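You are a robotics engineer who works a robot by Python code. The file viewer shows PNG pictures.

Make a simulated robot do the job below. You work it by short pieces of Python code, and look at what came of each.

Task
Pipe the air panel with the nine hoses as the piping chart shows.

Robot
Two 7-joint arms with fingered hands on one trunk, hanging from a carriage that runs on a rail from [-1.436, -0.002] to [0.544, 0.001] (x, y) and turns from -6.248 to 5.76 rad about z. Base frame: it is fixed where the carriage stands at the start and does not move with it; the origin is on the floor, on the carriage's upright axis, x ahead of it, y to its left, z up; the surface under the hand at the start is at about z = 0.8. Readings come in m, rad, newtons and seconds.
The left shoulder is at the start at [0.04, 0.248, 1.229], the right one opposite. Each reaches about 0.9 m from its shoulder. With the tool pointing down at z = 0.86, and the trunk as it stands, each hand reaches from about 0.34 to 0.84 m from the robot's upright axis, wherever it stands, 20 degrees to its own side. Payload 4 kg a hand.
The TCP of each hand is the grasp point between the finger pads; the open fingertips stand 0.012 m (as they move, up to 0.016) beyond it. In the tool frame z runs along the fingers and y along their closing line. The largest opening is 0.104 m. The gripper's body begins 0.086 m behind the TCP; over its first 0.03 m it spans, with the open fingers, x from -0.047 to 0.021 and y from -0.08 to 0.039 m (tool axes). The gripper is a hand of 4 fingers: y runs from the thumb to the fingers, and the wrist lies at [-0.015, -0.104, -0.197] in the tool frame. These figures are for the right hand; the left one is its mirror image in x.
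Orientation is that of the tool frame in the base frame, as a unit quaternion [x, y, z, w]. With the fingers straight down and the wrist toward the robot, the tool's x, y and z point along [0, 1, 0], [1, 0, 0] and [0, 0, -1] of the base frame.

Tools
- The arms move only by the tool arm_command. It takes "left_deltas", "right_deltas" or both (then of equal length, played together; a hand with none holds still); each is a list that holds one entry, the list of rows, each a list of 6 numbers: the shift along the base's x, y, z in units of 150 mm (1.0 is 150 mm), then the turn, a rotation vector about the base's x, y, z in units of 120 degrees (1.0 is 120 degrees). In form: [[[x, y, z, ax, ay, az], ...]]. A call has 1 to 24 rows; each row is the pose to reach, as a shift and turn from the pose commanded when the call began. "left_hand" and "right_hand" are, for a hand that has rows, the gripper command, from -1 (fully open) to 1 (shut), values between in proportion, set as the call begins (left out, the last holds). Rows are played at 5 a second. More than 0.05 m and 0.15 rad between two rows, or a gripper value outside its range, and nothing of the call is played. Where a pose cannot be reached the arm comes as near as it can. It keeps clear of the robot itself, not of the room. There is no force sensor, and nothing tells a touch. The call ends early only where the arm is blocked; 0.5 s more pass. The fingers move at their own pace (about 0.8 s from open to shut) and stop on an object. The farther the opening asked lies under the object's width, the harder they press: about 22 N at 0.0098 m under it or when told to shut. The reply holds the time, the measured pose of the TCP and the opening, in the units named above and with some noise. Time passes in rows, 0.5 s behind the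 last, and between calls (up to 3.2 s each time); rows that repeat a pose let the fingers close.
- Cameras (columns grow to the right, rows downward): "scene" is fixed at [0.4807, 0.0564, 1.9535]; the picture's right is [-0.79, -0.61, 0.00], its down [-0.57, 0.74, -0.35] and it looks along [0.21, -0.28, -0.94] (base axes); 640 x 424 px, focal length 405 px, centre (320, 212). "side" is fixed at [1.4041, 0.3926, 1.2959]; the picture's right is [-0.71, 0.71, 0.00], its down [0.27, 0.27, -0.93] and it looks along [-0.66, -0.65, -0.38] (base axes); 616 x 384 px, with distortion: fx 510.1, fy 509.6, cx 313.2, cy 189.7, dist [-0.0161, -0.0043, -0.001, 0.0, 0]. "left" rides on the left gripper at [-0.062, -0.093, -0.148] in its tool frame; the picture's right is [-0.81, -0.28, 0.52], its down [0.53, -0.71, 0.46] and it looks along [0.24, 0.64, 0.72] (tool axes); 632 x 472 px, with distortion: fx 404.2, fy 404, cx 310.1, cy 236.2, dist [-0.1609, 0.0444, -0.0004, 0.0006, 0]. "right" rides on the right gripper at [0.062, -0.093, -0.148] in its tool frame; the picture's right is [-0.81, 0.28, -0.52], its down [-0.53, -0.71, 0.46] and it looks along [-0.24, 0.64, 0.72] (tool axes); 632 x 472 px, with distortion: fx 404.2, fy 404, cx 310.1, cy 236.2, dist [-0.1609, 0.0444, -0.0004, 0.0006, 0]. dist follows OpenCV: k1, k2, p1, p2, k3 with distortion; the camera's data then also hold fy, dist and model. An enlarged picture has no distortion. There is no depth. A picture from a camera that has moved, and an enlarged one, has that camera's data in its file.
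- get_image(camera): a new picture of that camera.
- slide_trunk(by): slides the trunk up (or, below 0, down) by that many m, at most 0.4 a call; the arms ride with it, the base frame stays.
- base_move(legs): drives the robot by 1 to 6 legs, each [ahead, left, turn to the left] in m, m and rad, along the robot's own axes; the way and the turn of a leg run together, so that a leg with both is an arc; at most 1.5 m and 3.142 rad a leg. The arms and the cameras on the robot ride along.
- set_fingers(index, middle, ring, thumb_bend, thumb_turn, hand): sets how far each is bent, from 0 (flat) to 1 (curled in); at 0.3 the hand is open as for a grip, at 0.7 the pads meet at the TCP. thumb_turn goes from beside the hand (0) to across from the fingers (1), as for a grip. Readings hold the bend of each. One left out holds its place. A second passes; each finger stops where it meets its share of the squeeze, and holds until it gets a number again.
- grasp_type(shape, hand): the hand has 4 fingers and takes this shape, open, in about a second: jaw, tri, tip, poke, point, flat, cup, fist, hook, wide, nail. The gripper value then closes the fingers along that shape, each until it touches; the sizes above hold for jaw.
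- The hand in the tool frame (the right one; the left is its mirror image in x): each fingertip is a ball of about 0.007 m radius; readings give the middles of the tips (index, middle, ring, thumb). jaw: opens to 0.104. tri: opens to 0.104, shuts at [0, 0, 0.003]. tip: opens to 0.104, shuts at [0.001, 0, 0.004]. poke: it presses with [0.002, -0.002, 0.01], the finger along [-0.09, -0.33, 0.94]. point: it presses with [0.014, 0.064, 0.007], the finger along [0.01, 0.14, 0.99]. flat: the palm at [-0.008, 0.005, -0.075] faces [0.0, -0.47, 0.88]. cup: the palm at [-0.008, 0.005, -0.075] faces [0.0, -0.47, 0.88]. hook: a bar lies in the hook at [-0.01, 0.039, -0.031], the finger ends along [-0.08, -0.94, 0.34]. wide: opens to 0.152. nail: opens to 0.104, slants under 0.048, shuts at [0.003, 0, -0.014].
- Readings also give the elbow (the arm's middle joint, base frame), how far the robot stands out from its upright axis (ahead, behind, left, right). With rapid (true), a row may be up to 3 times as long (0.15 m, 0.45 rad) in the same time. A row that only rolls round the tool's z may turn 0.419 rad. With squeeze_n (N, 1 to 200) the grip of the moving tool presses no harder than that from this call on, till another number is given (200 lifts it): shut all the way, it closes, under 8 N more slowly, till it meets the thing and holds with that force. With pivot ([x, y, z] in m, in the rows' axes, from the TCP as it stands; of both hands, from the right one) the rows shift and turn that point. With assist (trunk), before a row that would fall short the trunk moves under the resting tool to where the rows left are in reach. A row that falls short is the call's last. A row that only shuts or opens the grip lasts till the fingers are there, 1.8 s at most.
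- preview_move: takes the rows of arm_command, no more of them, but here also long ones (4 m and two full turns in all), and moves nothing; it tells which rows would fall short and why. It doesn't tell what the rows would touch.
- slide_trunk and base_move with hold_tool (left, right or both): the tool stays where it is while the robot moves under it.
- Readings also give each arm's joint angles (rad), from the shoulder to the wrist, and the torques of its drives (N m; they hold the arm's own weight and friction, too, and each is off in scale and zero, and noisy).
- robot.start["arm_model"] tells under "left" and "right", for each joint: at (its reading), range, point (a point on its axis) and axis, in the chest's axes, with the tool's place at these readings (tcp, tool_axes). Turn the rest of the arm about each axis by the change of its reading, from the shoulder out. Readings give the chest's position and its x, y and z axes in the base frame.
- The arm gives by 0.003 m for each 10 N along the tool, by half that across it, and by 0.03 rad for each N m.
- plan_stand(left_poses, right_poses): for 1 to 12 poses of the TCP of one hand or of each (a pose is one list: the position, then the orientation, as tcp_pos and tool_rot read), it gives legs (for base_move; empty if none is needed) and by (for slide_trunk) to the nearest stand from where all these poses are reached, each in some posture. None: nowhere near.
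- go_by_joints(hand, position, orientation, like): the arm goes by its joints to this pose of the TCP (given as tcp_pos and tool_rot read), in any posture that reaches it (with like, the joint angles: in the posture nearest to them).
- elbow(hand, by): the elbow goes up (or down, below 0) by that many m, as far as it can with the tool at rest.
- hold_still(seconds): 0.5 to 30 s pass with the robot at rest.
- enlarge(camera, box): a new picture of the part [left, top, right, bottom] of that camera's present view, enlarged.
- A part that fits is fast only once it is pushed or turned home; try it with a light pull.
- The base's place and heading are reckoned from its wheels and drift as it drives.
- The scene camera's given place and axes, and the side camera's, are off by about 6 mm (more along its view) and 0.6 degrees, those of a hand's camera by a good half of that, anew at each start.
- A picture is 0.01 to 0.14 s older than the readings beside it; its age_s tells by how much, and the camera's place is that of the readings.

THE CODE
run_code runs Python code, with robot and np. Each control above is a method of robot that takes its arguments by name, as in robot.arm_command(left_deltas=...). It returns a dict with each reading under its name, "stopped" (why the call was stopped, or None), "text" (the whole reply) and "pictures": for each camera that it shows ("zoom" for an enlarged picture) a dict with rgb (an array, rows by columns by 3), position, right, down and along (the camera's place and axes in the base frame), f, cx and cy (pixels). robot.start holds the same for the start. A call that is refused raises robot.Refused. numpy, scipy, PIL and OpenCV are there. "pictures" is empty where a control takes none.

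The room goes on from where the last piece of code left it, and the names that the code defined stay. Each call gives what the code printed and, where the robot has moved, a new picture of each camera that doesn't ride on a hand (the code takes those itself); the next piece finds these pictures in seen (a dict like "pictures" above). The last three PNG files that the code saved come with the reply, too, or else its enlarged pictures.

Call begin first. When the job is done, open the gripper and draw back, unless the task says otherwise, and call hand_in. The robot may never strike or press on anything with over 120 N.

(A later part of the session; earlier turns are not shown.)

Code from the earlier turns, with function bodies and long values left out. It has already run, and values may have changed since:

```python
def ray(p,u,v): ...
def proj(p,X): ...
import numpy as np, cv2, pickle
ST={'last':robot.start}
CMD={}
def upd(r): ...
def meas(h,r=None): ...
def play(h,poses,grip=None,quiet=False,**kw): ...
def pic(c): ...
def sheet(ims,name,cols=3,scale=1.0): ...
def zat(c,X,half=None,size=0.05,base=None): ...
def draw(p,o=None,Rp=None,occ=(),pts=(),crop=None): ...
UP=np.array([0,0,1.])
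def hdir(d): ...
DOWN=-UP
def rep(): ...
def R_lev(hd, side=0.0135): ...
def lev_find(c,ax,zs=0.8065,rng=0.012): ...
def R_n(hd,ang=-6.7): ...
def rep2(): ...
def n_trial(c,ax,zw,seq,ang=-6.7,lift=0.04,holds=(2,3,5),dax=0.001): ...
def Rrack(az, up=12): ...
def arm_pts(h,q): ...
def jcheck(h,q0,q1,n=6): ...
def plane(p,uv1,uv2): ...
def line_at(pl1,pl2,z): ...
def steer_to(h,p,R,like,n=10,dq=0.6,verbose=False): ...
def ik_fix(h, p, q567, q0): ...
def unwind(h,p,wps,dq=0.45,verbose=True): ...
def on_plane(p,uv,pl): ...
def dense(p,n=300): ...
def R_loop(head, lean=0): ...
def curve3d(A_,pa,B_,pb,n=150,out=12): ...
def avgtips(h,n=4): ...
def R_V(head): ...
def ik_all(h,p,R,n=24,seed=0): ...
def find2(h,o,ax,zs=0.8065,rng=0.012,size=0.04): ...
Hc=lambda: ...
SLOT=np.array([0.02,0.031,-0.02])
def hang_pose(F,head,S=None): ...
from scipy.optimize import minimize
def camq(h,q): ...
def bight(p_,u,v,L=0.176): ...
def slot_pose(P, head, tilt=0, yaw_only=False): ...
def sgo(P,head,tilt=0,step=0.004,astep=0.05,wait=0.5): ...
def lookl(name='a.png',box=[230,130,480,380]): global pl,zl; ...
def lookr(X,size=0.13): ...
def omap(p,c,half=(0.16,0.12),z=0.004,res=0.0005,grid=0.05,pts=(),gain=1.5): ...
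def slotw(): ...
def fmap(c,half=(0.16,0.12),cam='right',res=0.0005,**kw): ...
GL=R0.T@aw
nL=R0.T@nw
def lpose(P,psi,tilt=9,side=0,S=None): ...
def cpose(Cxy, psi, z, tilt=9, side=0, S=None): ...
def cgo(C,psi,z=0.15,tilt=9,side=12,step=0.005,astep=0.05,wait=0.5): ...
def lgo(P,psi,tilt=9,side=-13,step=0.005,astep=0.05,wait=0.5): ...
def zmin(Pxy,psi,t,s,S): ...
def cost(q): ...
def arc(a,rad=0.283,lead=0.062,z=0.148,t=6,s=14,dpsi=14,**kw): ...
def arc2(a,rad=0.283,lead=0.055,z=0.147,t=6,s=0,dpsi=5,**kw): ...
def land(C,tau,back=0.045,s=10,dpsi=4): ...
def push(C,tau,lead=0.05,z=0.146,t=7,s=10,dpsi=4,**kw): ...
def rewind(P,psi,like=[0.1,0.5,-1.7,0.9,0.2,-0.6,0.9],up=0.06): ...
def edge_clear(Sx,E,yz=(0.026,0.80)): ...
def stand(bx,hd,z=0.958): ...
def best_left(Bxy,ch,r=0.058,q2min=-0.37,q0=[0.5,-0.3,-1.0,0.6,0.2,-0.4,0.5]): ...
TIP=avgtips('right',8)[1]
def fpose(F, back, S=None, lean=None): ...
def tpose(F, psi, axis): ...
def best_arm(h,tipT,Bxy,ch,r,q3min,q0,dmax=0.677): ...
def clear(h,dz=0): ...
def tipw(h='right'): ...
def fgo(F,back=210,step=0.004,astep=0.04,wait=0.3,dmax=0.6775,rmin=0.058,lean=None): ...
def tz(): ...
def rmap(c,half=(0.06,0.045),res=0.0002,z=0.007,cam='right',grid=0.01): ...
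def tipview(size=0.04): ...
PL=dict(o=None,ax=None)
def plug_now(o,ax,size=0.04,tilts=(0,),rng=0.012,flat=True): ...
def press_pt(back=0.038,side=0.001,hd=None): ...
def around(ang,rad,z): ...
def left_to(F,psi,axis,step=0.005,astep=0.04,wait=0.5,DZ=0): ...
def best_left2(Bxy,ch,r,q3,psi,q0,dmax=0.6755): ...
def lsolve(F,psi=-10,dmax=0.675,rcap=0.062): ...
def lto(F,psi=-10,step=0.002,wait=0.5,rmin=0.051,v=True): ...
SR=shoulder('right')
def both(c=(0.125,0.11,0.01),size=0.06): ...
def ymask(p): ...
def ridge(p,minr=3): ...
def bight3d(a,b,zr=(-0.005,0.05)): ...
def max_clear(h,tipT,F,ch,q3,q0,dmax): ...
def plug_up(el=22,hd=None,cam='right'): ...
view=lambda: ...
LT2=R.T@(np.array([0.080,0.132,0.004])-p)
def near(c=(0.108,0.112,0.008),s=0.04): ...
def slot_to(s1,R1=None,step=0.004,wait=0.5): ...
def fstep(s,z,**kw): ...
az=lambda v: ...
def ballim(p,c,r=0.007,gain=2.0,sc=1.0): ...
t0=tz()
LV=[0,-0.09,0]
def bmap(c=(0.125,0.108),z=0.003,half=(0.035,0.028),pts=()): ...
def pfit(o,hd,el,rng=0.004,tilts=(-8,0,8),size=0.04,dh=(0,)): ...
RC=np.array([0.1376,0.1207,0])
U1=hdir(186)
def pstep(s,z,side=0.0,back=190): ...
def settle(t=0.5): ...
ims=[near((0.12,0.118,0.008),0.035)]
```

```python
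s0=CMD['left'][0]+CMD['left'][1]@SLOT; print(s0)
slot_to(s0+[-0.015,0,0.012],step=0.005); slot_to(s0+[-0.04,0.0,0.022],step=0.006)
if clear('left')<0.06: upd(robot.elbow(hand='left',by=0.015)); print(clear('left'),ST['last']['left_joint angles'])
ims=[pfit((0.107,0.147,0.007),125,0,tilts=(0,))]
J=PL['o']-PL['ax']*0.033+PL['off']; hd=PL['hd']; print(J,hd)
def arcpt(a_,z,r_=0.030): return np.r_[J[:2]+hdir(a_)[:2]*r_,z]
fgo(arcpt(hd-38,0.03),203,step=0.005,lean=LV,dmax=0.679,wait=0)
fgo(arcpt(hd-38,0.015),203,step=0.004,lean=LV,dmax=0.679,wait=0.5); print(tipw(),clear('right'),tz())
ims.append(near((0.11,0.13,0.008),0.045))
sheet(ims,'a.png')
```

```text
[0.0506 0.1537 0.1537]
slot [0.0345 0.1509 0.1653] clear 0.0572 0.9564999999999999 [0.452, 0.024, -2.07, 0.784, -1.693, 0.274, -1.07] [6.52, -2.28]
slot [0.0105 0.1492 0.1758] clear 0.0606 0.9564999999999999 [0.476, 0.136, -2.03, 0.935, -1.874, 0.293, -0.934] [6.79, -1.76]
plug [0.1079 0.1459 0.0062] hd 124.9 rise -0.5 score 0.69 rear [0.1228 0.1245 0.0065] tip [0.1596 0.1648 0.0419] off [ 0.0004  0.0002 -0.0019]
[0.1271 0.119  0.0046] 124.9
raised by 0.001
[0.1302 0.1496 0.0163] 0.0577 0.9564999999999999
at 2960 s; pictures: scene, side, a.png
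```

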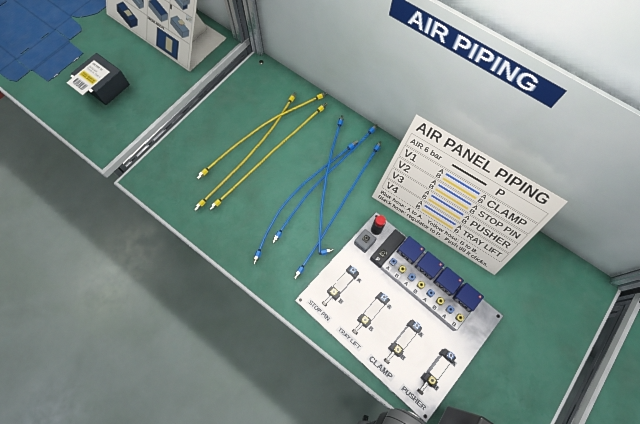

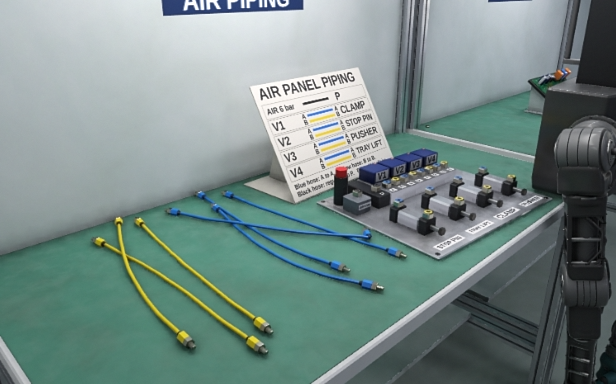

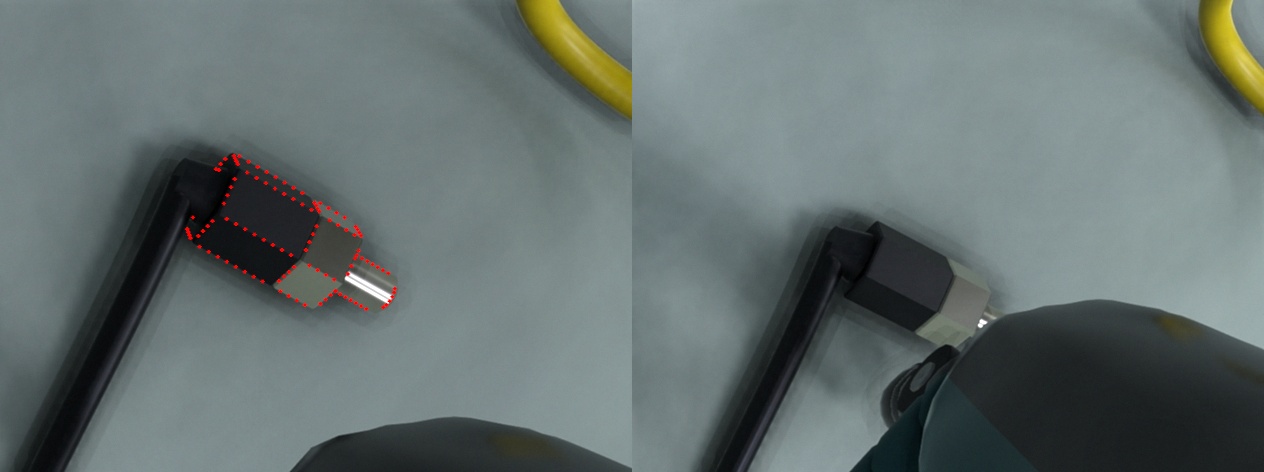

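```python
def fpath(Fs,back=203,lean=LV,dmax=0.679,wait=0.5):
    poses=[]
    for F_ in Fs:
        p,R,d=fpose(F_,back,SR,lean)
        if d>dmax: p=p+UP*(d-dmax)*1.01
        poses.append((p,R))
    r=play('right',poses)
    if r['bad']: raise RuntimeError('arm')
    settle(wait); print(np.round(tipw(),4),clear('right'),tz(),r['right_joint angles'][3],r['right_joint torques'][:2])
    if clear('right')<0.049 or tz()<t0-0.0015: raise RuntimeError('clear')
ims=[]
for a0,a1 in ((87,120),(120,145),(145,165)):
    fpath([arcpt(a_,0.015,0.029) for a_ in np.linspace(a0,a1,7)[1:]]); ims.append(bmap((0.115,0.125),z=0.007,half=(0.04,0.03)))
sheet(ims,'a.png',cols=2)
```

```text
[0.1154 0.1453 0.0186] 0.0566 0.9564999999999999 0.363 [4.01, -1.21]
[0.1045 0.1364 0.0178] 0.0535 0.9564999999999999 0.332 [3.38, -2.53]
[0.0993 0.1269 0.0183] 0.0536 0.9564999999999999 0.346 [1.13, -2.38]
at 2967 s; pictures: scene, side, a.png
```

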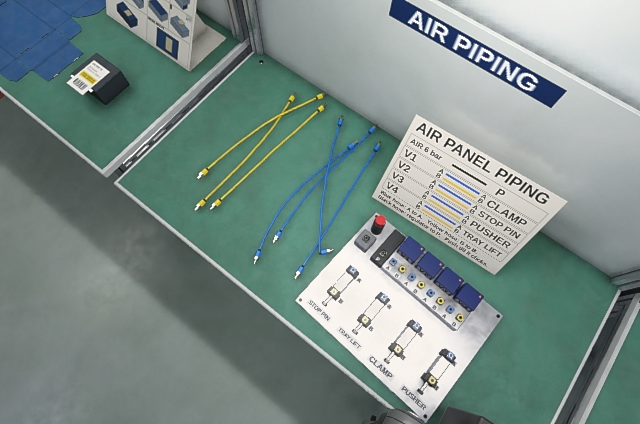

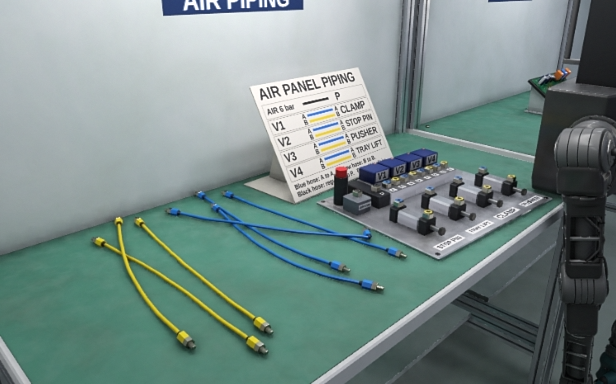

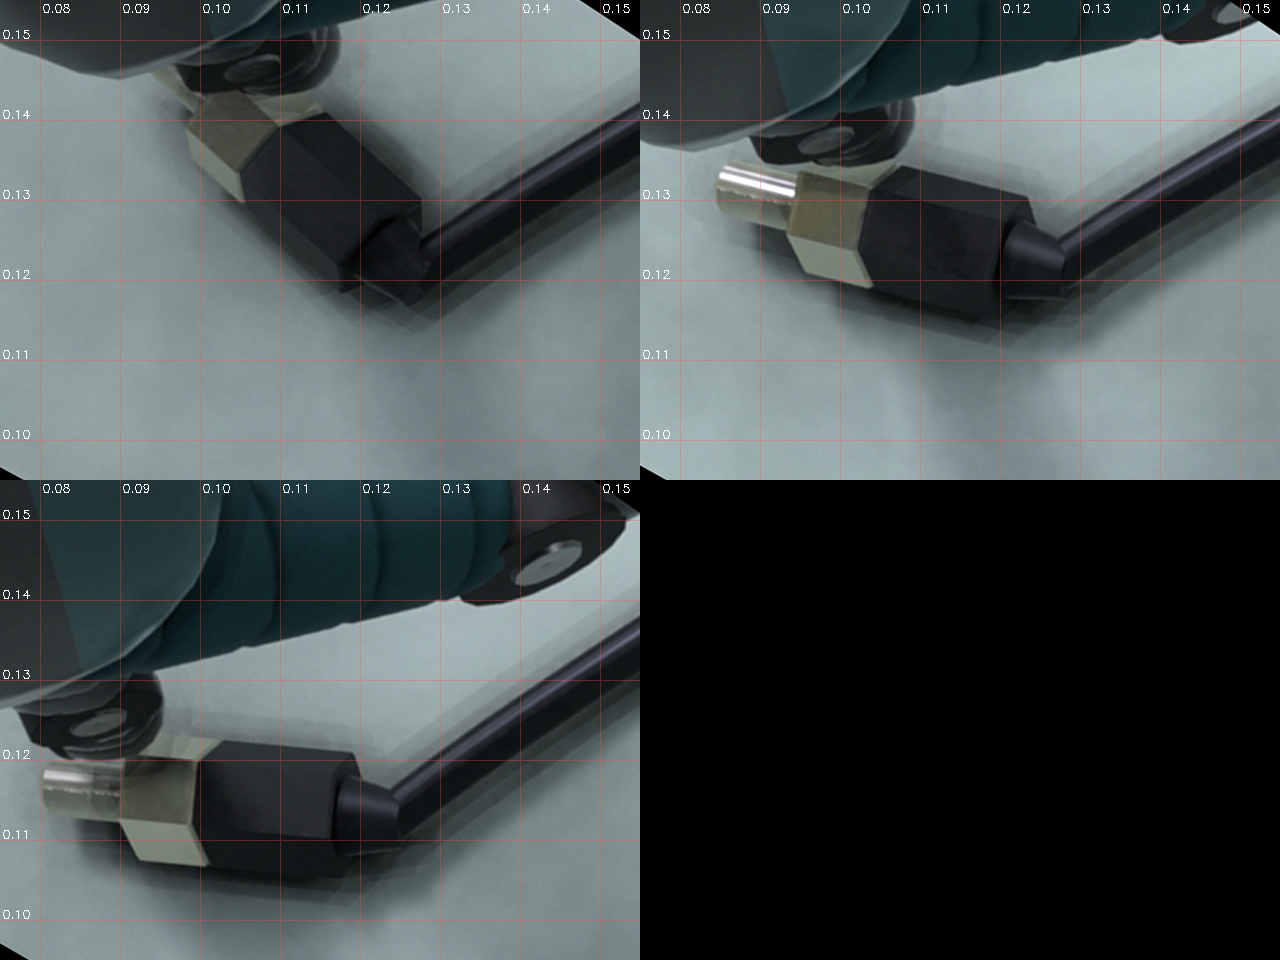

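```python
ims=[]
fpath([np.array([0.0991-0.0003*k,0.1265-0.0022*k,0.015]) for k in range(1,6)]); ims.append(bmap((0.112,0.11),z=0.007,half=(0.04,0.03)))
fpath([np.array([0.099,0.120,0.022]),np.array([0.11,0.125,0.03]),np.array([0.125,0.128,0.03]),np.array([0.138,0.128,0.03])]); ims.append(bmap((0.112,0.11),z=0.007,half=(0.04,0.03)))
ims.append(pfit((0.093,0.104,0.007),193,0,tilts=(0,),dh=(-10,0,10),rng=0.006))
sheet(ims,'a.png',cols=2)
```

```text
[0.099  0.1166 0.0189] 0.0495 0.9564999999999999 0.344 [2.6, -2.19]
[0.1379 0.1284 0.0308] 0.0673 0.9564999999999999 0.66 [3.22, -0.46]
plug [0.0929 0.1066 0.0069] hd 197.8 rise 1.0 score 0.69 rear [0.1177 0.1145 0.0064] tip [0.1379 0.1284 0.0308] off [ 0.0001 -0.0004 -0.0008]
at 2975 s; pictures: scene, side, a.png
```

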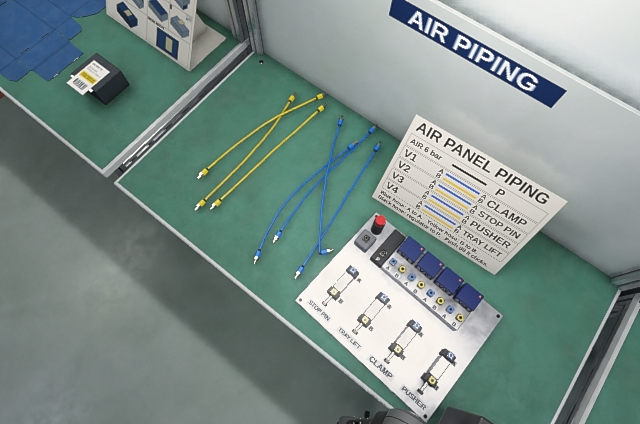

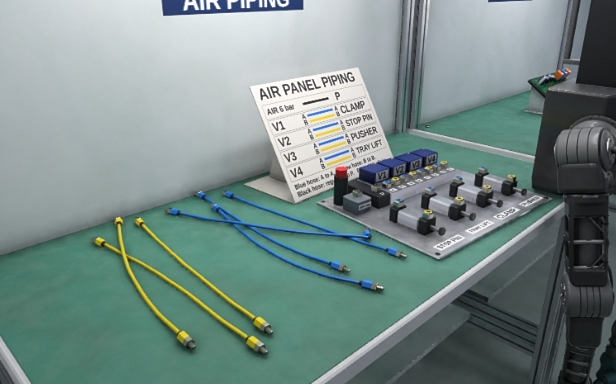

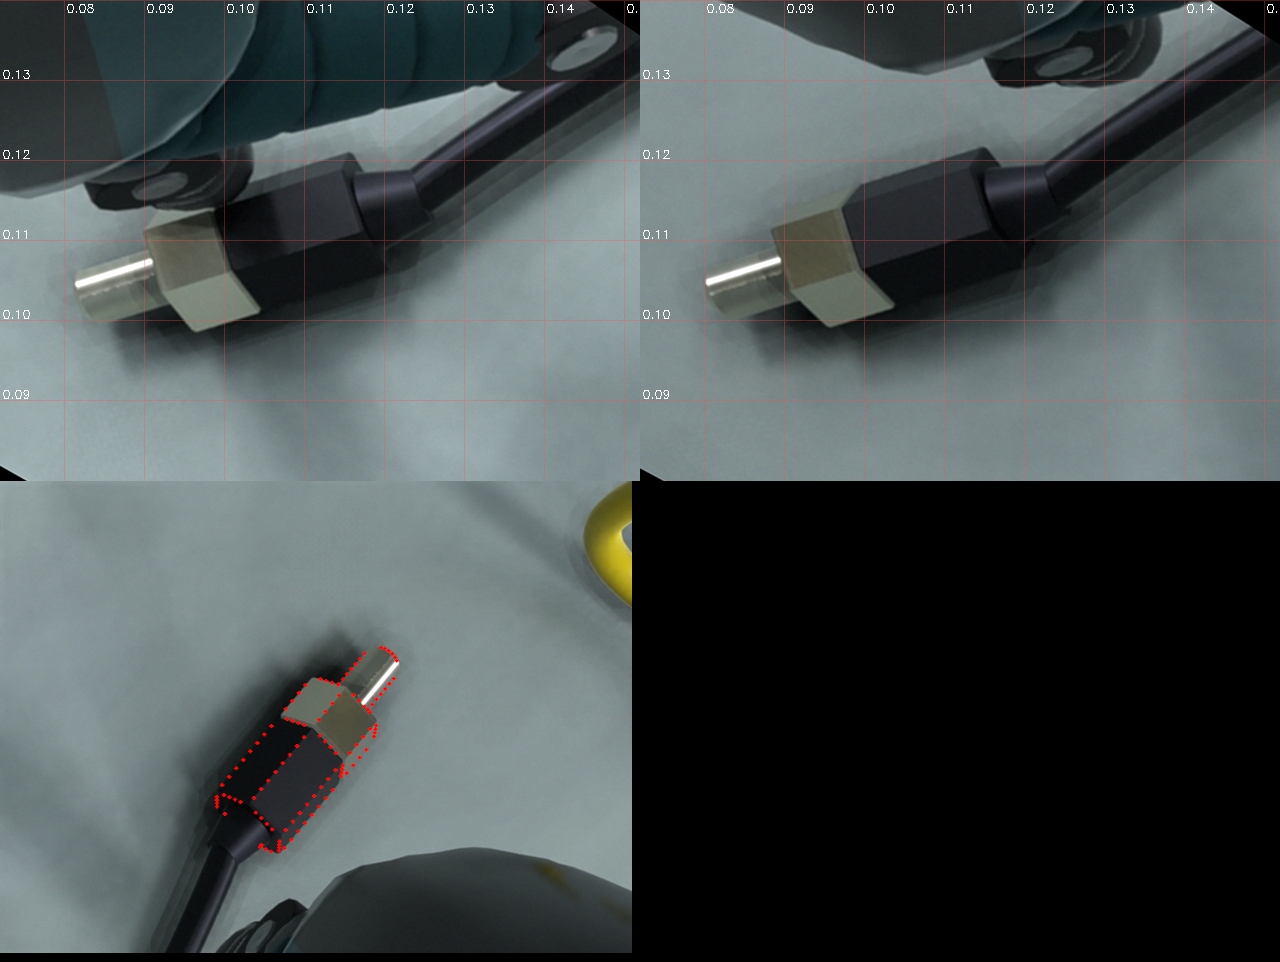

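```python
upd(robot.elbow(hand='left',by=0.01)); print(clear('left'),ST['last']['left_joint angles'])
lto((0.062,0.100,0.008),psi=15,step=0.005,wait=1.0)
a,b,i2=both((0.075,0.105,0.012),0.06)
Pb=bight3d(a,b); print(np.round(Pb[::2],4)); p,R=meas('left'); print(p+R@LT2)
sheet([np.clip(i*1.5,0,255) for i in i2]+[bmap((0.08,0.105),z=0.003,half=(0.04,0.03))],'a.png',cols=2)
```

```text
0.0667 [0.522, 0.11, -2.136, 0.937, -1.82, 0.244, -0.883]
[0.062 0.1   0.008] pred 0.0636 clear 0.0573 tz 0.9565 axis [ 0.39 -0.2  -0.9 ] [0.435, 0.12, -1.998, 0.888, -1.777, 0.298, -1.114] [6.21, -1.61]
[[0.0577 0.1136 0.01  ]
 [0.0584 0.1162 0.0105]
 [0.0568 0.12   0.009 ]
 [0.0545 0.1246 0.0075]
 [0.0527 0.1292 0.0075]
 [0.0508 0.1331 0.008 ]
 [0.0489 0.1369 0.0085]
 [0.0473 0.1405 0.0095]
 [0.0456 0.144  0.0105]
 [0.0442 0.1471 0.012 ]
 [0.0427 0.15   0.0135]
 [0.041  0.1533 0.0145]
 [0.0395 0.1562 0.016 ]
 [0.0383 0.1586 0.018 ]
 [0.0386 0.1603 0.0215]]
[0.0606 0.1019 0.0075]
at 2982 s; pictures: scene, side, a.png
```

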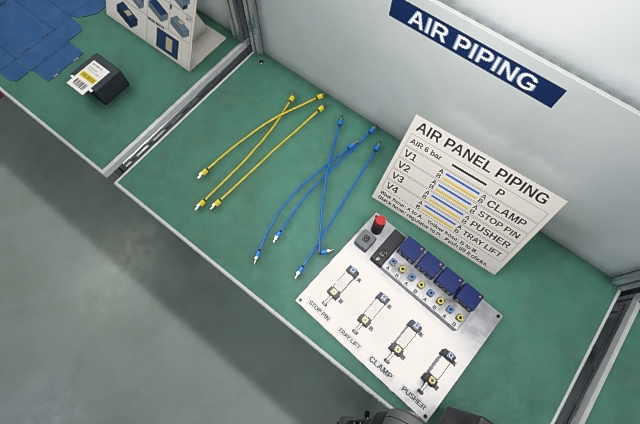

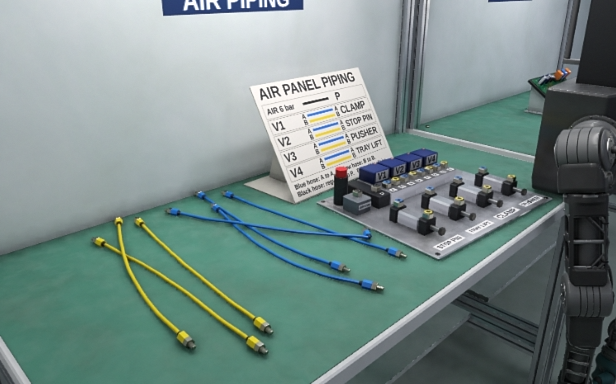

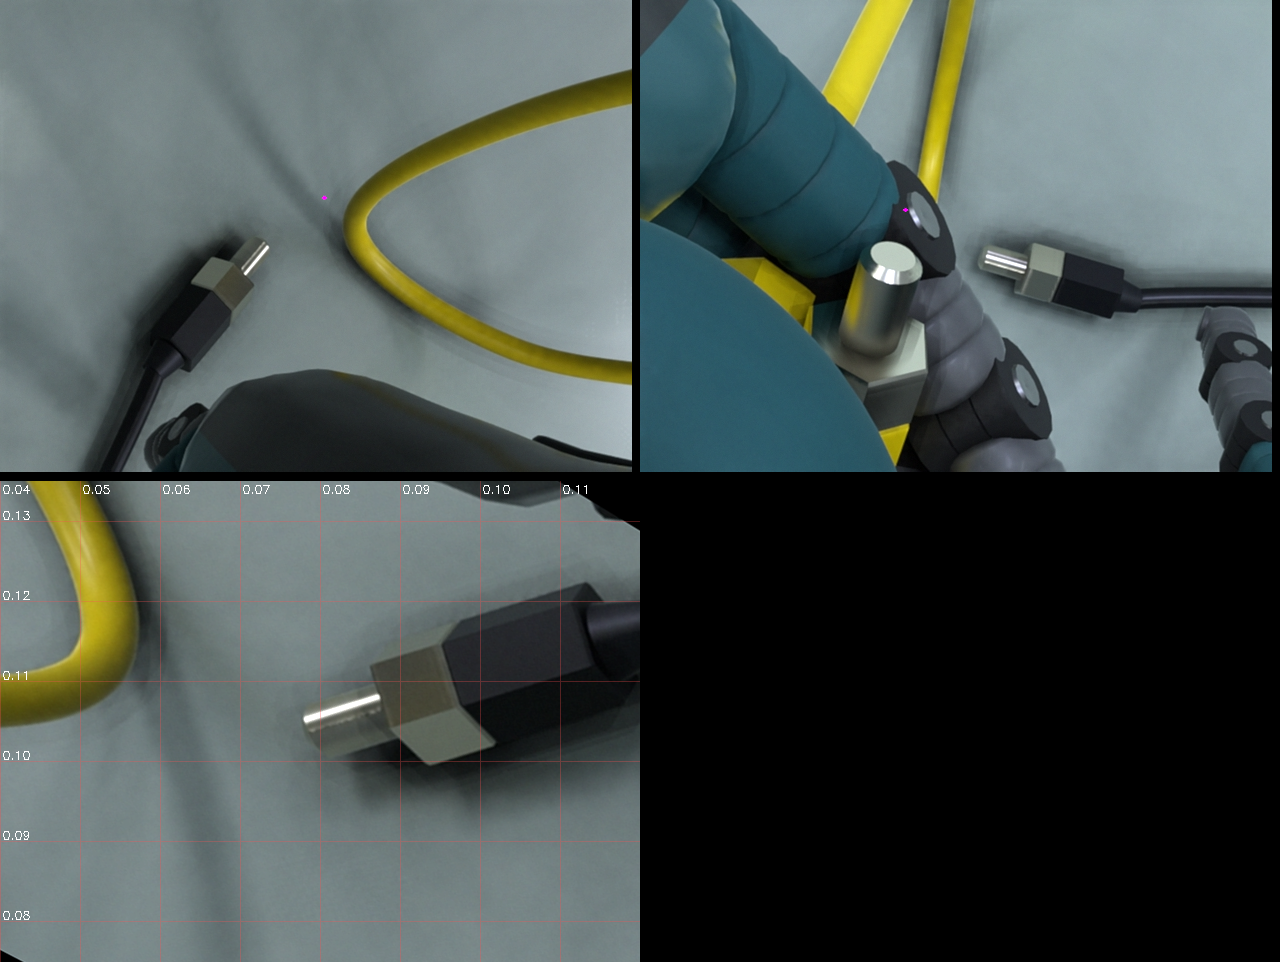

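```python
for F_ in [(0.085,0.075,0.007),(0.116,0.084,0.007),(0.116,0.090,0.007)]:
    Rk_,cl,e,q_=lsolve(np.array(F_),15); print(F_,'cl',round(cl,4),'e',round(e,4),np.round(q_,2),'n az',az(Rk_@nL),'axis',np.round(Rk_@GL,2),'slot',np.round(np.array(F_)+Rk_@(SLOT-LT2),3),'thumb',np.round(np.array(F_)+Rk_@(np.array([0,-0.025,0.004])-LT2),3))
J=PL['o']-PL['ax']*0.033+PL['off']; Fp=np.r_[J[:2]+hdir(34)[:2]*0.016+hdir(-56)[:2]*0.001,0]; print(J,Fp)
fgo(Fp+UP*0.02,203,step=0.004,lean=LV,dmax=0.679); ims=[bmap((0.125,0.118),z=0.007,half=(0.035,0.028),pts=[tipw()])]
fgo(Fp+UP*0.012,203,step=0.002,lean=LV,dmax=0.679); print(np.round(tipw(),4),clear('right'),tz()); ims.append(bmap((0.125,0.118),z=0.004,half=(0.035,0.028),pts=[tipw()]))
ims.append(pfit(J+hdir(198)*0.03+UP*0.012,198,24,dh=(-8,0,8)))
sheet(ims,'a.png',cols=2)
```

```text
(0.085, 0.075, 0.007) cl 0.0548 e 0.0 [ 0.41 -0.06 -2.    0.67 -1.58  0.45 -1.25] n az 19.9 axis [ 0.32 -0.27 -0.91] slot [0.051 0.129 0.168] thumb [0.103 0.137 0.205]
(0.116, 0.084, 0.007) cl 0.0518 e 0.0 [ 0.38 -0.12 -2.    0.6  -1.59  0.41 -1.25] n az 20.2 axis [ 0.34 -0.23 -0.91] slot [0.077 0.131 0.169] thumb [0.128 0.139 0.208]
(0.116, 0.09, 0.007) cl 0.0526 e 0.0 [ 0.39 -0.13 -2.    0.6  -1.59  0.41 -1.25] n az 20.1 axis [ 0.34 -0.23 -0.91] slot [0.077 0.136 0.17 ] thumb [0.128 0.143 0.208]
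[0.1245 0.1162 0.0056] [0.1383 0.1243 0.    ]
raised by 0.0008
[0.1382 0.1247 0.0138] 0.0535 0.9564999999999999
plug [0.093  0.1066 0.0072] hd 198.5 rise 3.0 score 0.66 rear [0.1176 0.1149 0.0058] tip [0.1382 0.1247 0.0138] off [ 0.0001 -0.0004 -0.001 ]
at 2986 s; pictures: scene, side, a.png
```

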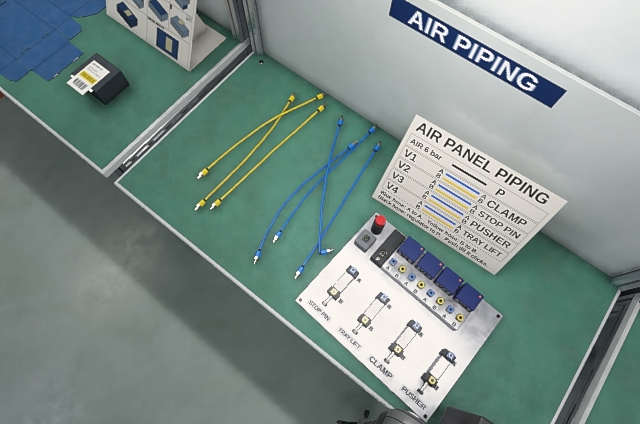

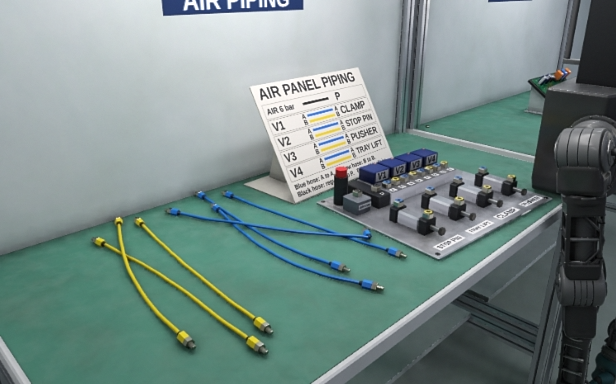

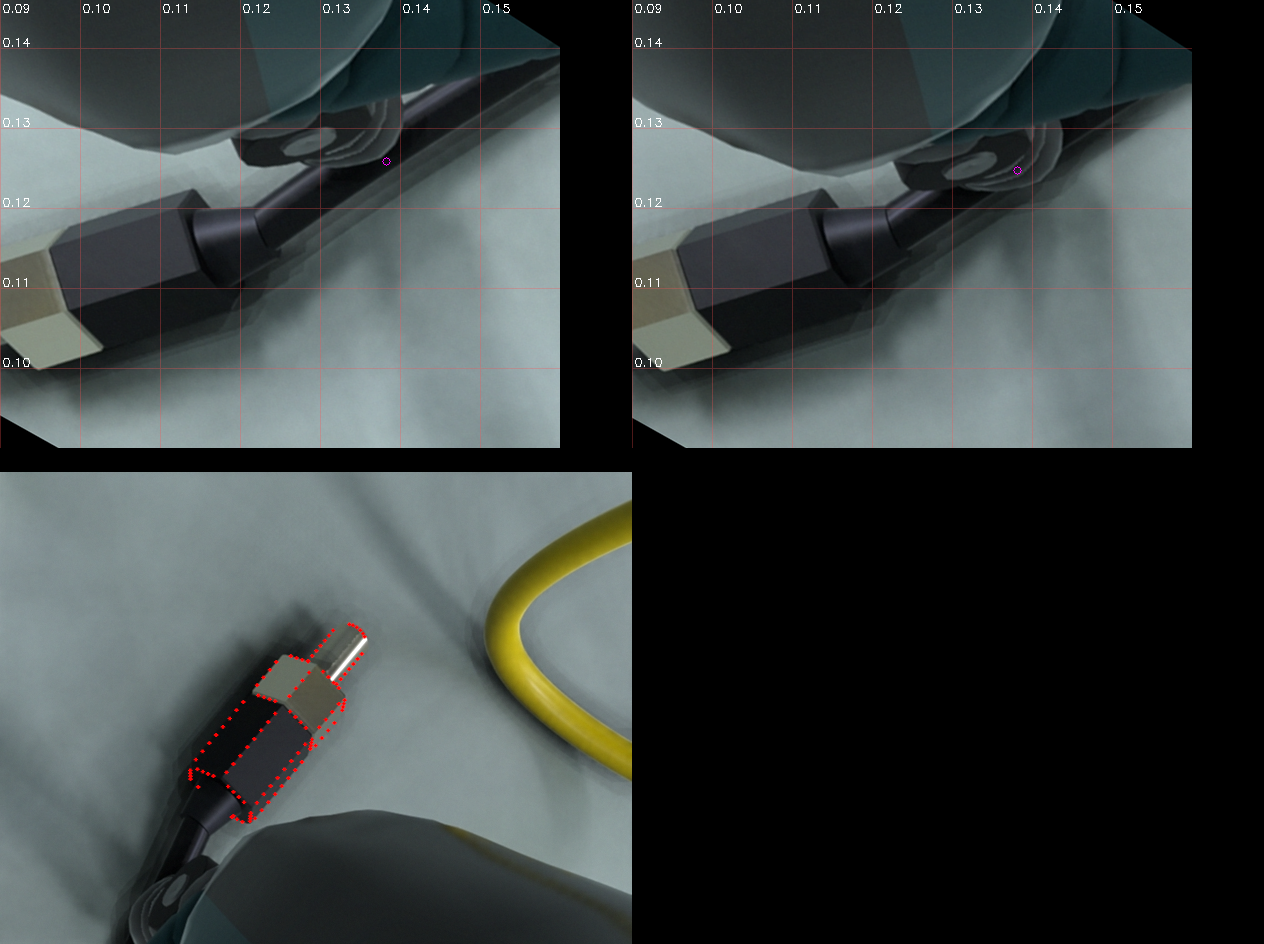

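```python
Fp=np.r_[J[:2]+hdir(34)[:2]*0.0065+hdir(-56)[:2]*0.001,0]; print(Fp)
F0=CMD['right'][0]+CMD['right'][1]@TIP
fpath([F0+UP*0.005,Fp+UP*0.021,Fp+UP*0.018,Fp+UP*0.016,Fp+UP*0.014,Fp+UP*0.011],dmax=0.6793,lean=[0,-0.07,0])
ims=[bmap((0.12,0.114),z=0.004,half=(0.035,0.028),pts=[tipw()])]
ims.append(pfit(J+hdir(198)*0.03+UP*0.012,198,22,dh=(-8,0,8)))
sheet(ims,'a.png',cols=2)
```

```text
[0.1304 0.119  0.    ]
[0.1315 0.1184 0.0138] 0.0524 0.9564999999999999 0.323 [3.04, -1.45]
plug [0.0926 0.1067 0.0122] hd 196.0 rise 21.5 score 0.56 rear [0.1159 0.1134 0.0027] tip [0.1315 0.1184 0.0138] off [-0.0011  0.0006 -0.0014]
at 2991 s; pictures: scene, side, a.png
```

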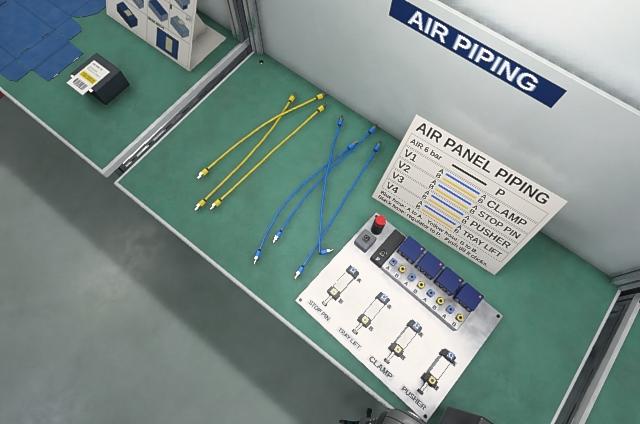

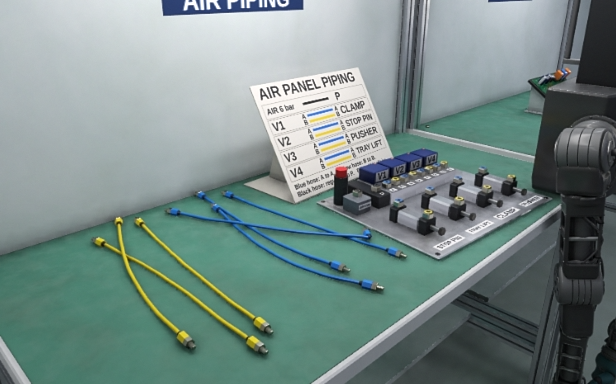

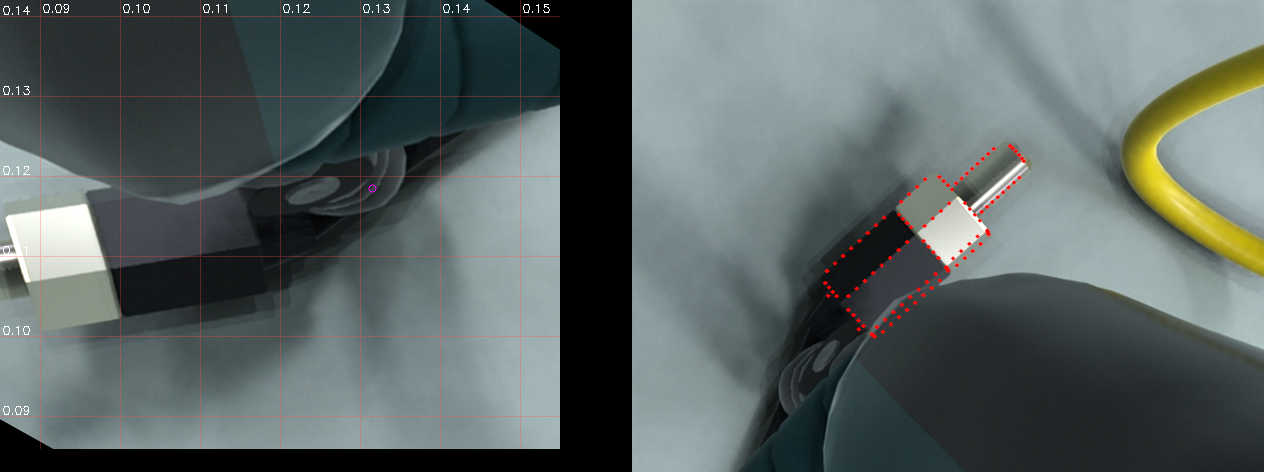

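```python
ims=[]
upd(robot.elbow(hand='left',by=0.02)); print(clear('left'),ST['last']['left_joint angles'])
for F_ in [(0.075,0.080,0.008),(0.098,0.082,0.0075)]:
    lto(F_,psi=15,step=0.005,wait=0.5); ims.append(bmap((0.095,0.108),z=0.003,half=(0.035,0.028)))
    if clear('left')<0.056: upd(robot.elbow(hand='left',by=0.015)); print(clear('left'),ST['last']['left_joint angles'])
sheet(ims,'a.png',cols=2)
```

```text
0.0727 [0.572, 0.026, -2.344, 0.887, -1.47, 0.143, -1.079]
[0.075 0.08  0.008] pred 0.0696 clear 0.0665 tz 0.9565 axis [ 0.39 -0.2  -0.9 ] [0.524, 0.03, -2.285, 0.897, -1.791, 0.168, -0.82] [6.2, -2.71]
[0.098  0.082  0.0075] pred 0.0642 clear 0.0553 tz 0.9565 axis [ 0.39 -0.2  -0.9 ] [0.424, 0.014, -2.084, 0.813, -1.81, 0.265, -0.99] [5.88, -2.37]
0.0654 [0.506, -0.045, -2.311, 0.815, -1.653, 0.169, -0.913]
at 3000 s; pictures: scene, side, a.png
```

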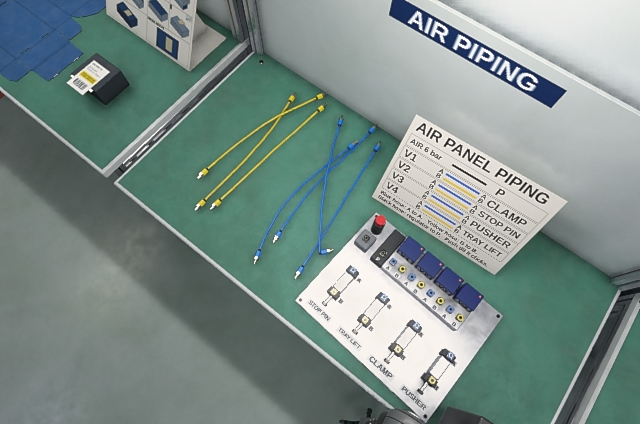

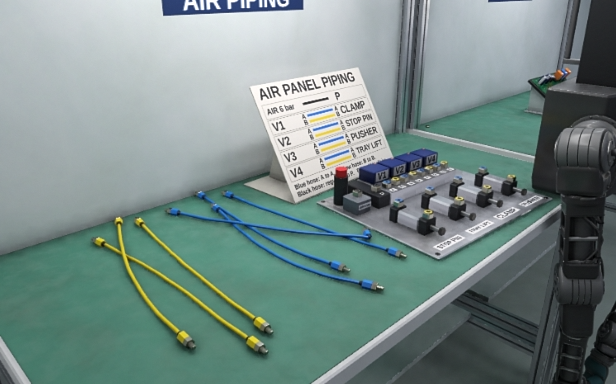

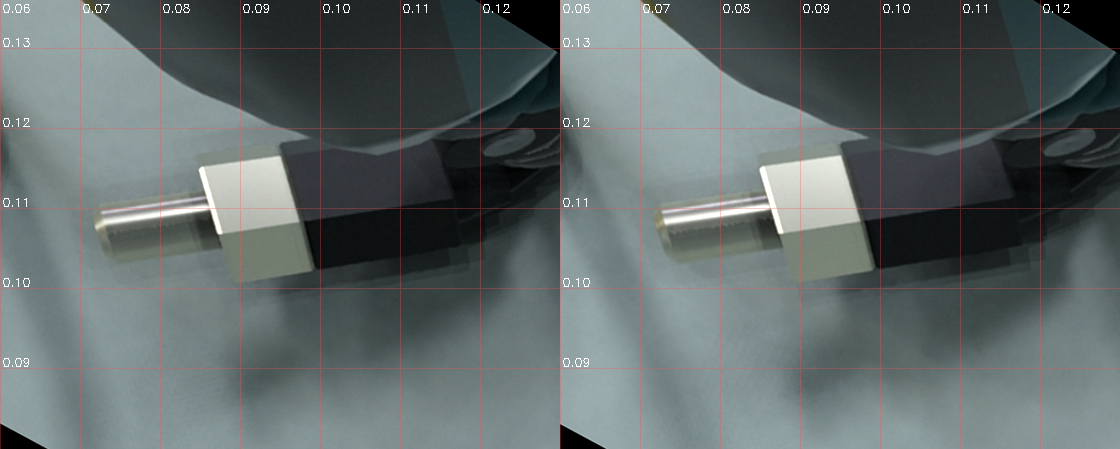

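```python
ims=[near((0.08,0.11,0.02),0.07)]
lto((0.085,0.084,0.020),psi=15,step=0.004,wait=1.5)
a,b,i2=both((0.08,0.11,0.02),0.07)
Pb=bight3d(a,b); print(np.round(Pb[::2],4)); p,R=meas('left'); print(p+R@LT2,slotw())
sheet(ims+[np.clip(i*1.5,0,255) for i in i2]+[pic('left')],'a.png',cols=2)
```

```text
[0.085 0.084 0.02 ] pred 0.073 clear 0.0651 tz 0.9565 axis [ 0.39 -0.2  -0.9 ] [0.517, 0.058, -2.199, 0.953, -1.958, 0.23, -0.719] [6.72, -2.28]
[[ 0.0715  0.1001  0.0335]
 [ 0.0348  0.1002  0.0055]
 [ 0.0365  0.1006  0.0025]
 [ 0.0724  0.1017  0.0345]
 [ 0.0712  0.1039  0.0335]
 [ 0.068   0.1077  0.0305]
 [ 0.0661  0.1109  0.03  ]
 [ 0.0639  0.1147  0.03  ]
 [ 0.062   0.1185  0.031 ]
 [ 0.0331  0.133  -0.0035]
 [ 0.0324  0.1361 -0.    ]
 [ 0.0319  0.1386  0.0025]
 [ 0.0314  0.1416  0.006 ]
 [ 0.0307  0.1443  0.0095]
 [ 0.0305  0.1466  0.013 ]
 [ 0.03    0.1491  0.0165]
 [ 0.0292  0.1517  0.0195]
 [ 0.0287  0.1537  0.023 ]
 [ 0.0283  0.1556  0.0265]
 [ 0.0283  0.157   0.0305]
 [ 0.0279  0.1585  0.0335]
 [ 0.0275  0.1597  0.037 ]
 [ 0.0272  0.1607  0.0405]
 [ 0.0271  0.1614  0.0445]
 [ 0.0266  0.1625  0.046 ]
 [ 0.0266  0.163   0.049 ]]
[0.083  0.0842 0.0172] [0.0362 0.1199 0.1805]
at 3007 s; pictures: scene, side, a.png
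```

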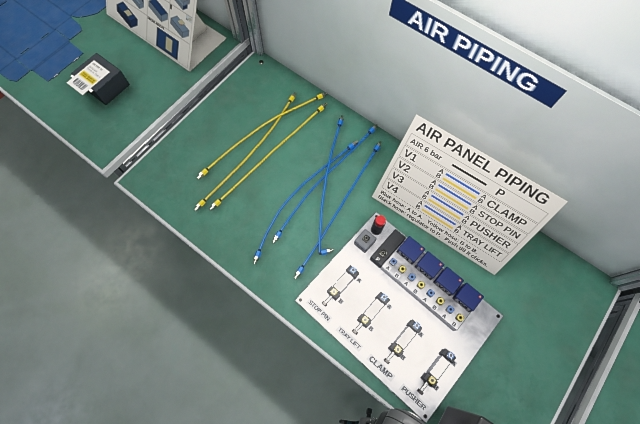

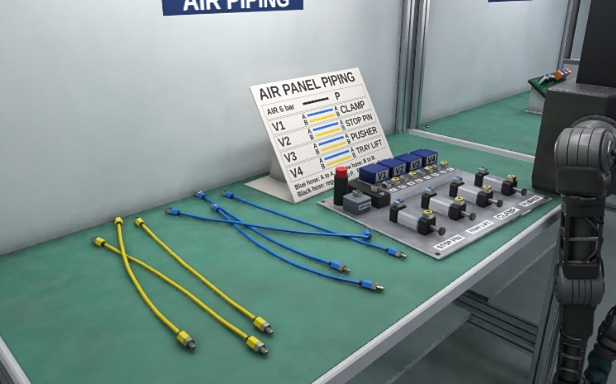

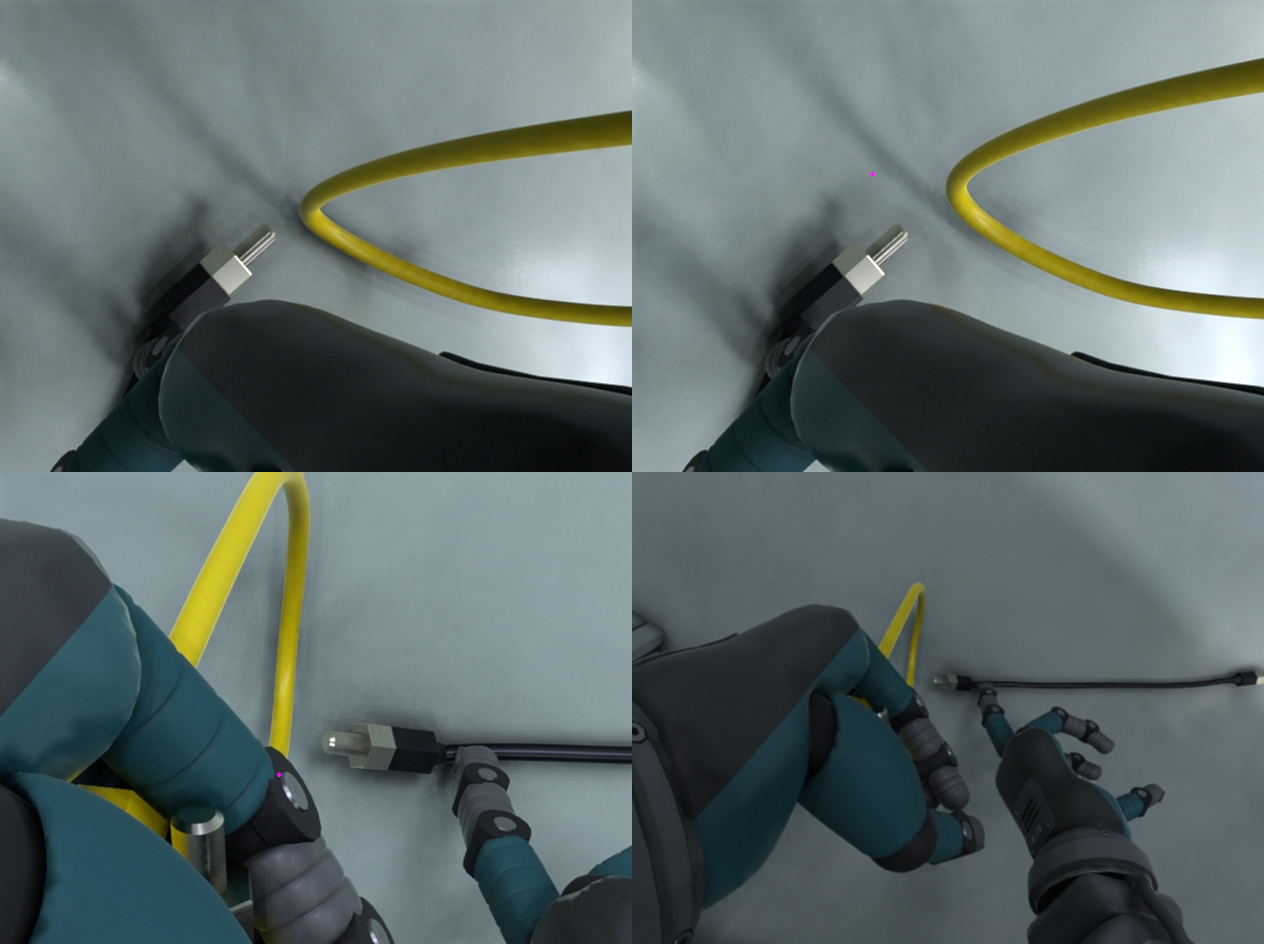

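```python
from scipy import ndimage as ndi
def loopfit(v=True,c=None):
    p,R=meas('left'); S_=p+R@np.array([0.0105,0.031,-0.02])
    c=S_+DOWN*0.13+[0.03,0,0] if c is None else np.array(c)
    a=zat('right',c,size=0.10); b=zat('left',c,size=0.10)
    Pa,_=ridge(a,2); Pb_,_=ridge(b,2); Pa=Pa[::3]; Pb_=Pb_[::3]
    from scipy.spatial import cKDTree
    da=np.array([ray(a,u_,v_)[1] for u_,v_ in Pa]); oa=a['position']
    def pts(x):
        n=hdir(x[0])*np.cos(np.radians(x[1]))+UP*np.sin(np.radians(x[1])); return oa+da*((((S_-oa)@n)+x[2])/(da@n))[:,None]
    def cost(x):
        X=pts(x); uv=proj(b,X); d,_=cKDTree(uv).query(Pb_); return np.mean(np.minimum(d,15))+ (x[2]/0.01)**2*0.5
    best=min(((cost((a_,t_,o_)),a_,t_,o_) for a_ in range(-20,50,4) for t_ in range(-10,50,2) for o_ in (-0.008,0,0.008)))
    x=minimize(cost,best[1:],method='Nelder-Mead',options=dict(initial_simplex=np.array(best[1:])+np.vstack([np.zeros(3),np.diag([2,1,0.003])]))).x
    X=pts(x); k=np.argsort(X[:,2])[:8]; low=X[k].mean(0)
    if v: print('plane az %.1f tilt %.1f off %.4f cost %.2f'%(*x,cost(x)),'low',np.round(low,4),'slot',np.round(S_,4),'len',round(np.linalg.norm(X-S_,axis=1).max(),4),'tip',np.round(X[np.argmax(np.linalg.norm(X-S_,axis=1))],4))
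    return low,X,[draw(a,pts=[low]),draw(b,pts=list(X[::3]))]
low,X,i2=loopfit(); sheet(i2,'a.png'); print(meas('left')[1]@GL)
```

```text
plane az 36.8 tilt 2.9 off 0.0003 cost 9.68 low [ 0.0235  0.1687 -0.0354] slot [0.0391 0.1289 0.1802] len 0.2247 tip [ 0.0057  0.1922 -0.0327]
[ 0.3846 -0.1679 -0.9077]
at 3010 s; pictures: a.png
```

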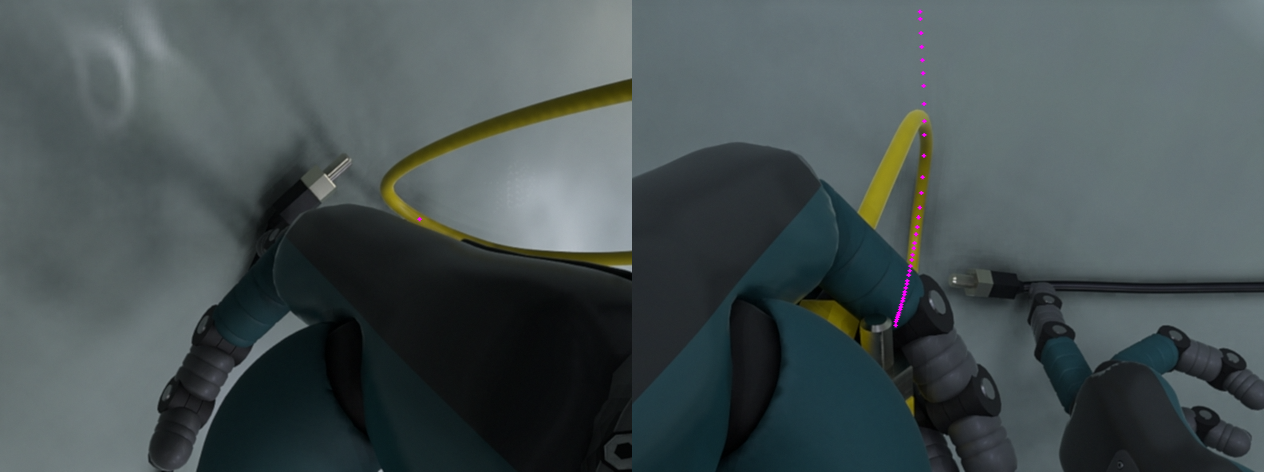

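```python
def bight_all(a,b,zr=(-0.015,0.08),step=8):
    P_,_=ridge(a); _,db=ridge(b); out=[]
    for u_,v_ in P_[np.argsort(P_[:,0])][::step]:
        o,d=ray(a,u_,v_); zs=np.arange(zr[0],zr[1],0.0005); X=o+d*((zs-o[2])/d[2])[:,None]; uv=proj(b,X).round().astype(int)
        ok=(uv[:,0]>=0)&(uv[:,0]<db.shape[1])&(uv[:,1]>=0)&(uv[:,1]<db.shape[0]); s=np.zeros(len(zs)); s[ok]=db[uv[ok,1],uv[ok,0]]
        s=ndi.gaussian_filter1d(s,2)
        for i in range(1,len(s)-1):
            if s[i]>4 and s[i]>=s[i-1] and s[i]>s[i+1]:
                wr=2*s[i]/b['f']*np.linalg.norm(X[i]-b['position'])
                out.append(np.r_[X[i],wr,u_,v_])
    return np.array(out)
a,b,i2=both((0.06,0.125,0.02),0.06)
O_=bight_all(a,b); O_=O_[np.argsort(O_[:,1])]
print(np.round(O_[(O_[:,3]<0.0075)][:, :4],4)[::2]); print(a['position'],b['position'],slotw())
sheet([draw(a,pts=list(O_[O_[:,3]<0.0075,:3])),draw(b,pts=list(O_[O_[:,3]<0.0075,:3]))],'a.png')
```

```text
[[0.071  0.1005 0.028  0.004 ]
 [0.0306 0.1016 0.004  0.005 ]
 [0.0317 0.1017 0.002  0.0071]
 [0.0702 0.1034 0.0275 0.0053]
 [0.0683 0.1064 0.0265 0.0052]
 [0.0664 0.1091 0.0255 0.0052]
 [0.0647 0.1116 0.025  0.0052]
 [0.0612 0.1169 0.025  0.0052]
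 [0.0592 0.1198 0.0255 0.005 ]
 [0.0563 0.1244 0.027  0.005 ]
 [0.0552 0.1259 0.0275 0.0051]
 [0.0539 0.1278 0.028  0.0051]
 [0.0519 0.1308 0.0295 0.005 ]
 [0.0492 0.1348 0.0315 0.0049]
 [0.0465 0.1392 0.0345 0.0047]
 [0.0424 0.1458 0.041  0.0046]
 [0.0415 0.147  0.042  0.0046]
 [0.041  0.1479 0.0435 0.0046]
 [0.0403 0.1489 0.0445 0.0046]
 [0.0399 0.1503 0.048  0.0045]
 [0.0394 0.151  0.0495 0.0045]
 [0.0385 0.1527 0.056  0.0044]
 [0.0381 0.1531 0.0545 0.0043]
 [0.0379 0.1534 0.057  0.0043]
 [0.0375 0.154  0.0585 0.0043]
 [0.0373 0.1546 0.0615 0.0042]
 [0.0373 0.155  0.064  0.0042]
 [0.0368 0.1562 0.0685 0.004 ]
 [0.0206 0.1565 0.0165 0.0073]
 [0.0363 0.1567 0.073  0.0039]
 [0.0205 0.1569 0.0175 0.0071]
 [0.036  0.1574 0.077  0.0039]
 [0.0362 0.1575 0.0765 0.0039]
 [0.0202 0.1579 0.0195 0.0071]
 [0.0354 0.1582 0.077  0.0039]
 [0.0357 0.1583 0.078  0.0039]
 [0.0353 0.1585 0.076  0.0039]
 [0.0201 0.1591 0.0225 0.0068]
 [0.0197 0.1606 0.0265 0.0066]
 [0.0195 0.1611 0.0285 0.0065]
 [0.0192 0.1626 0.0345 0.0063]
 [0.019  0.1631 0.035  0.0063]
 [0.0188 0.1633 0.037  0.0061]
 [0.0189 0.1638 0.04   0.0062]
 [0.0188 0.1643 0.0435 0.006 ]
 [0.0186 0.1649 0.046  0.006 ]
 [0.0183 0.1661 0.053  0.0057]
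 [0.018  0.1663 0.05   0.0056]
 [0.0179 0.1666 0.0535 0.0056]
 [0.0176 0.1674 0.0585 0.0055]
 [0.0175 0.1675 0.0625 0.0054]
 [0.0178 0.1678 0.0615 0.0054]
 [0.0175 0.1679 0.061  0.0054]
 [0.0174 0.1683 0.062  0.0053]]
[0.2144 0.0615 0.2341] [0.0014 0.2252 0.3444] [0.0362 0.1199 0.1805]
at 3014 s; pictures: a.png
```

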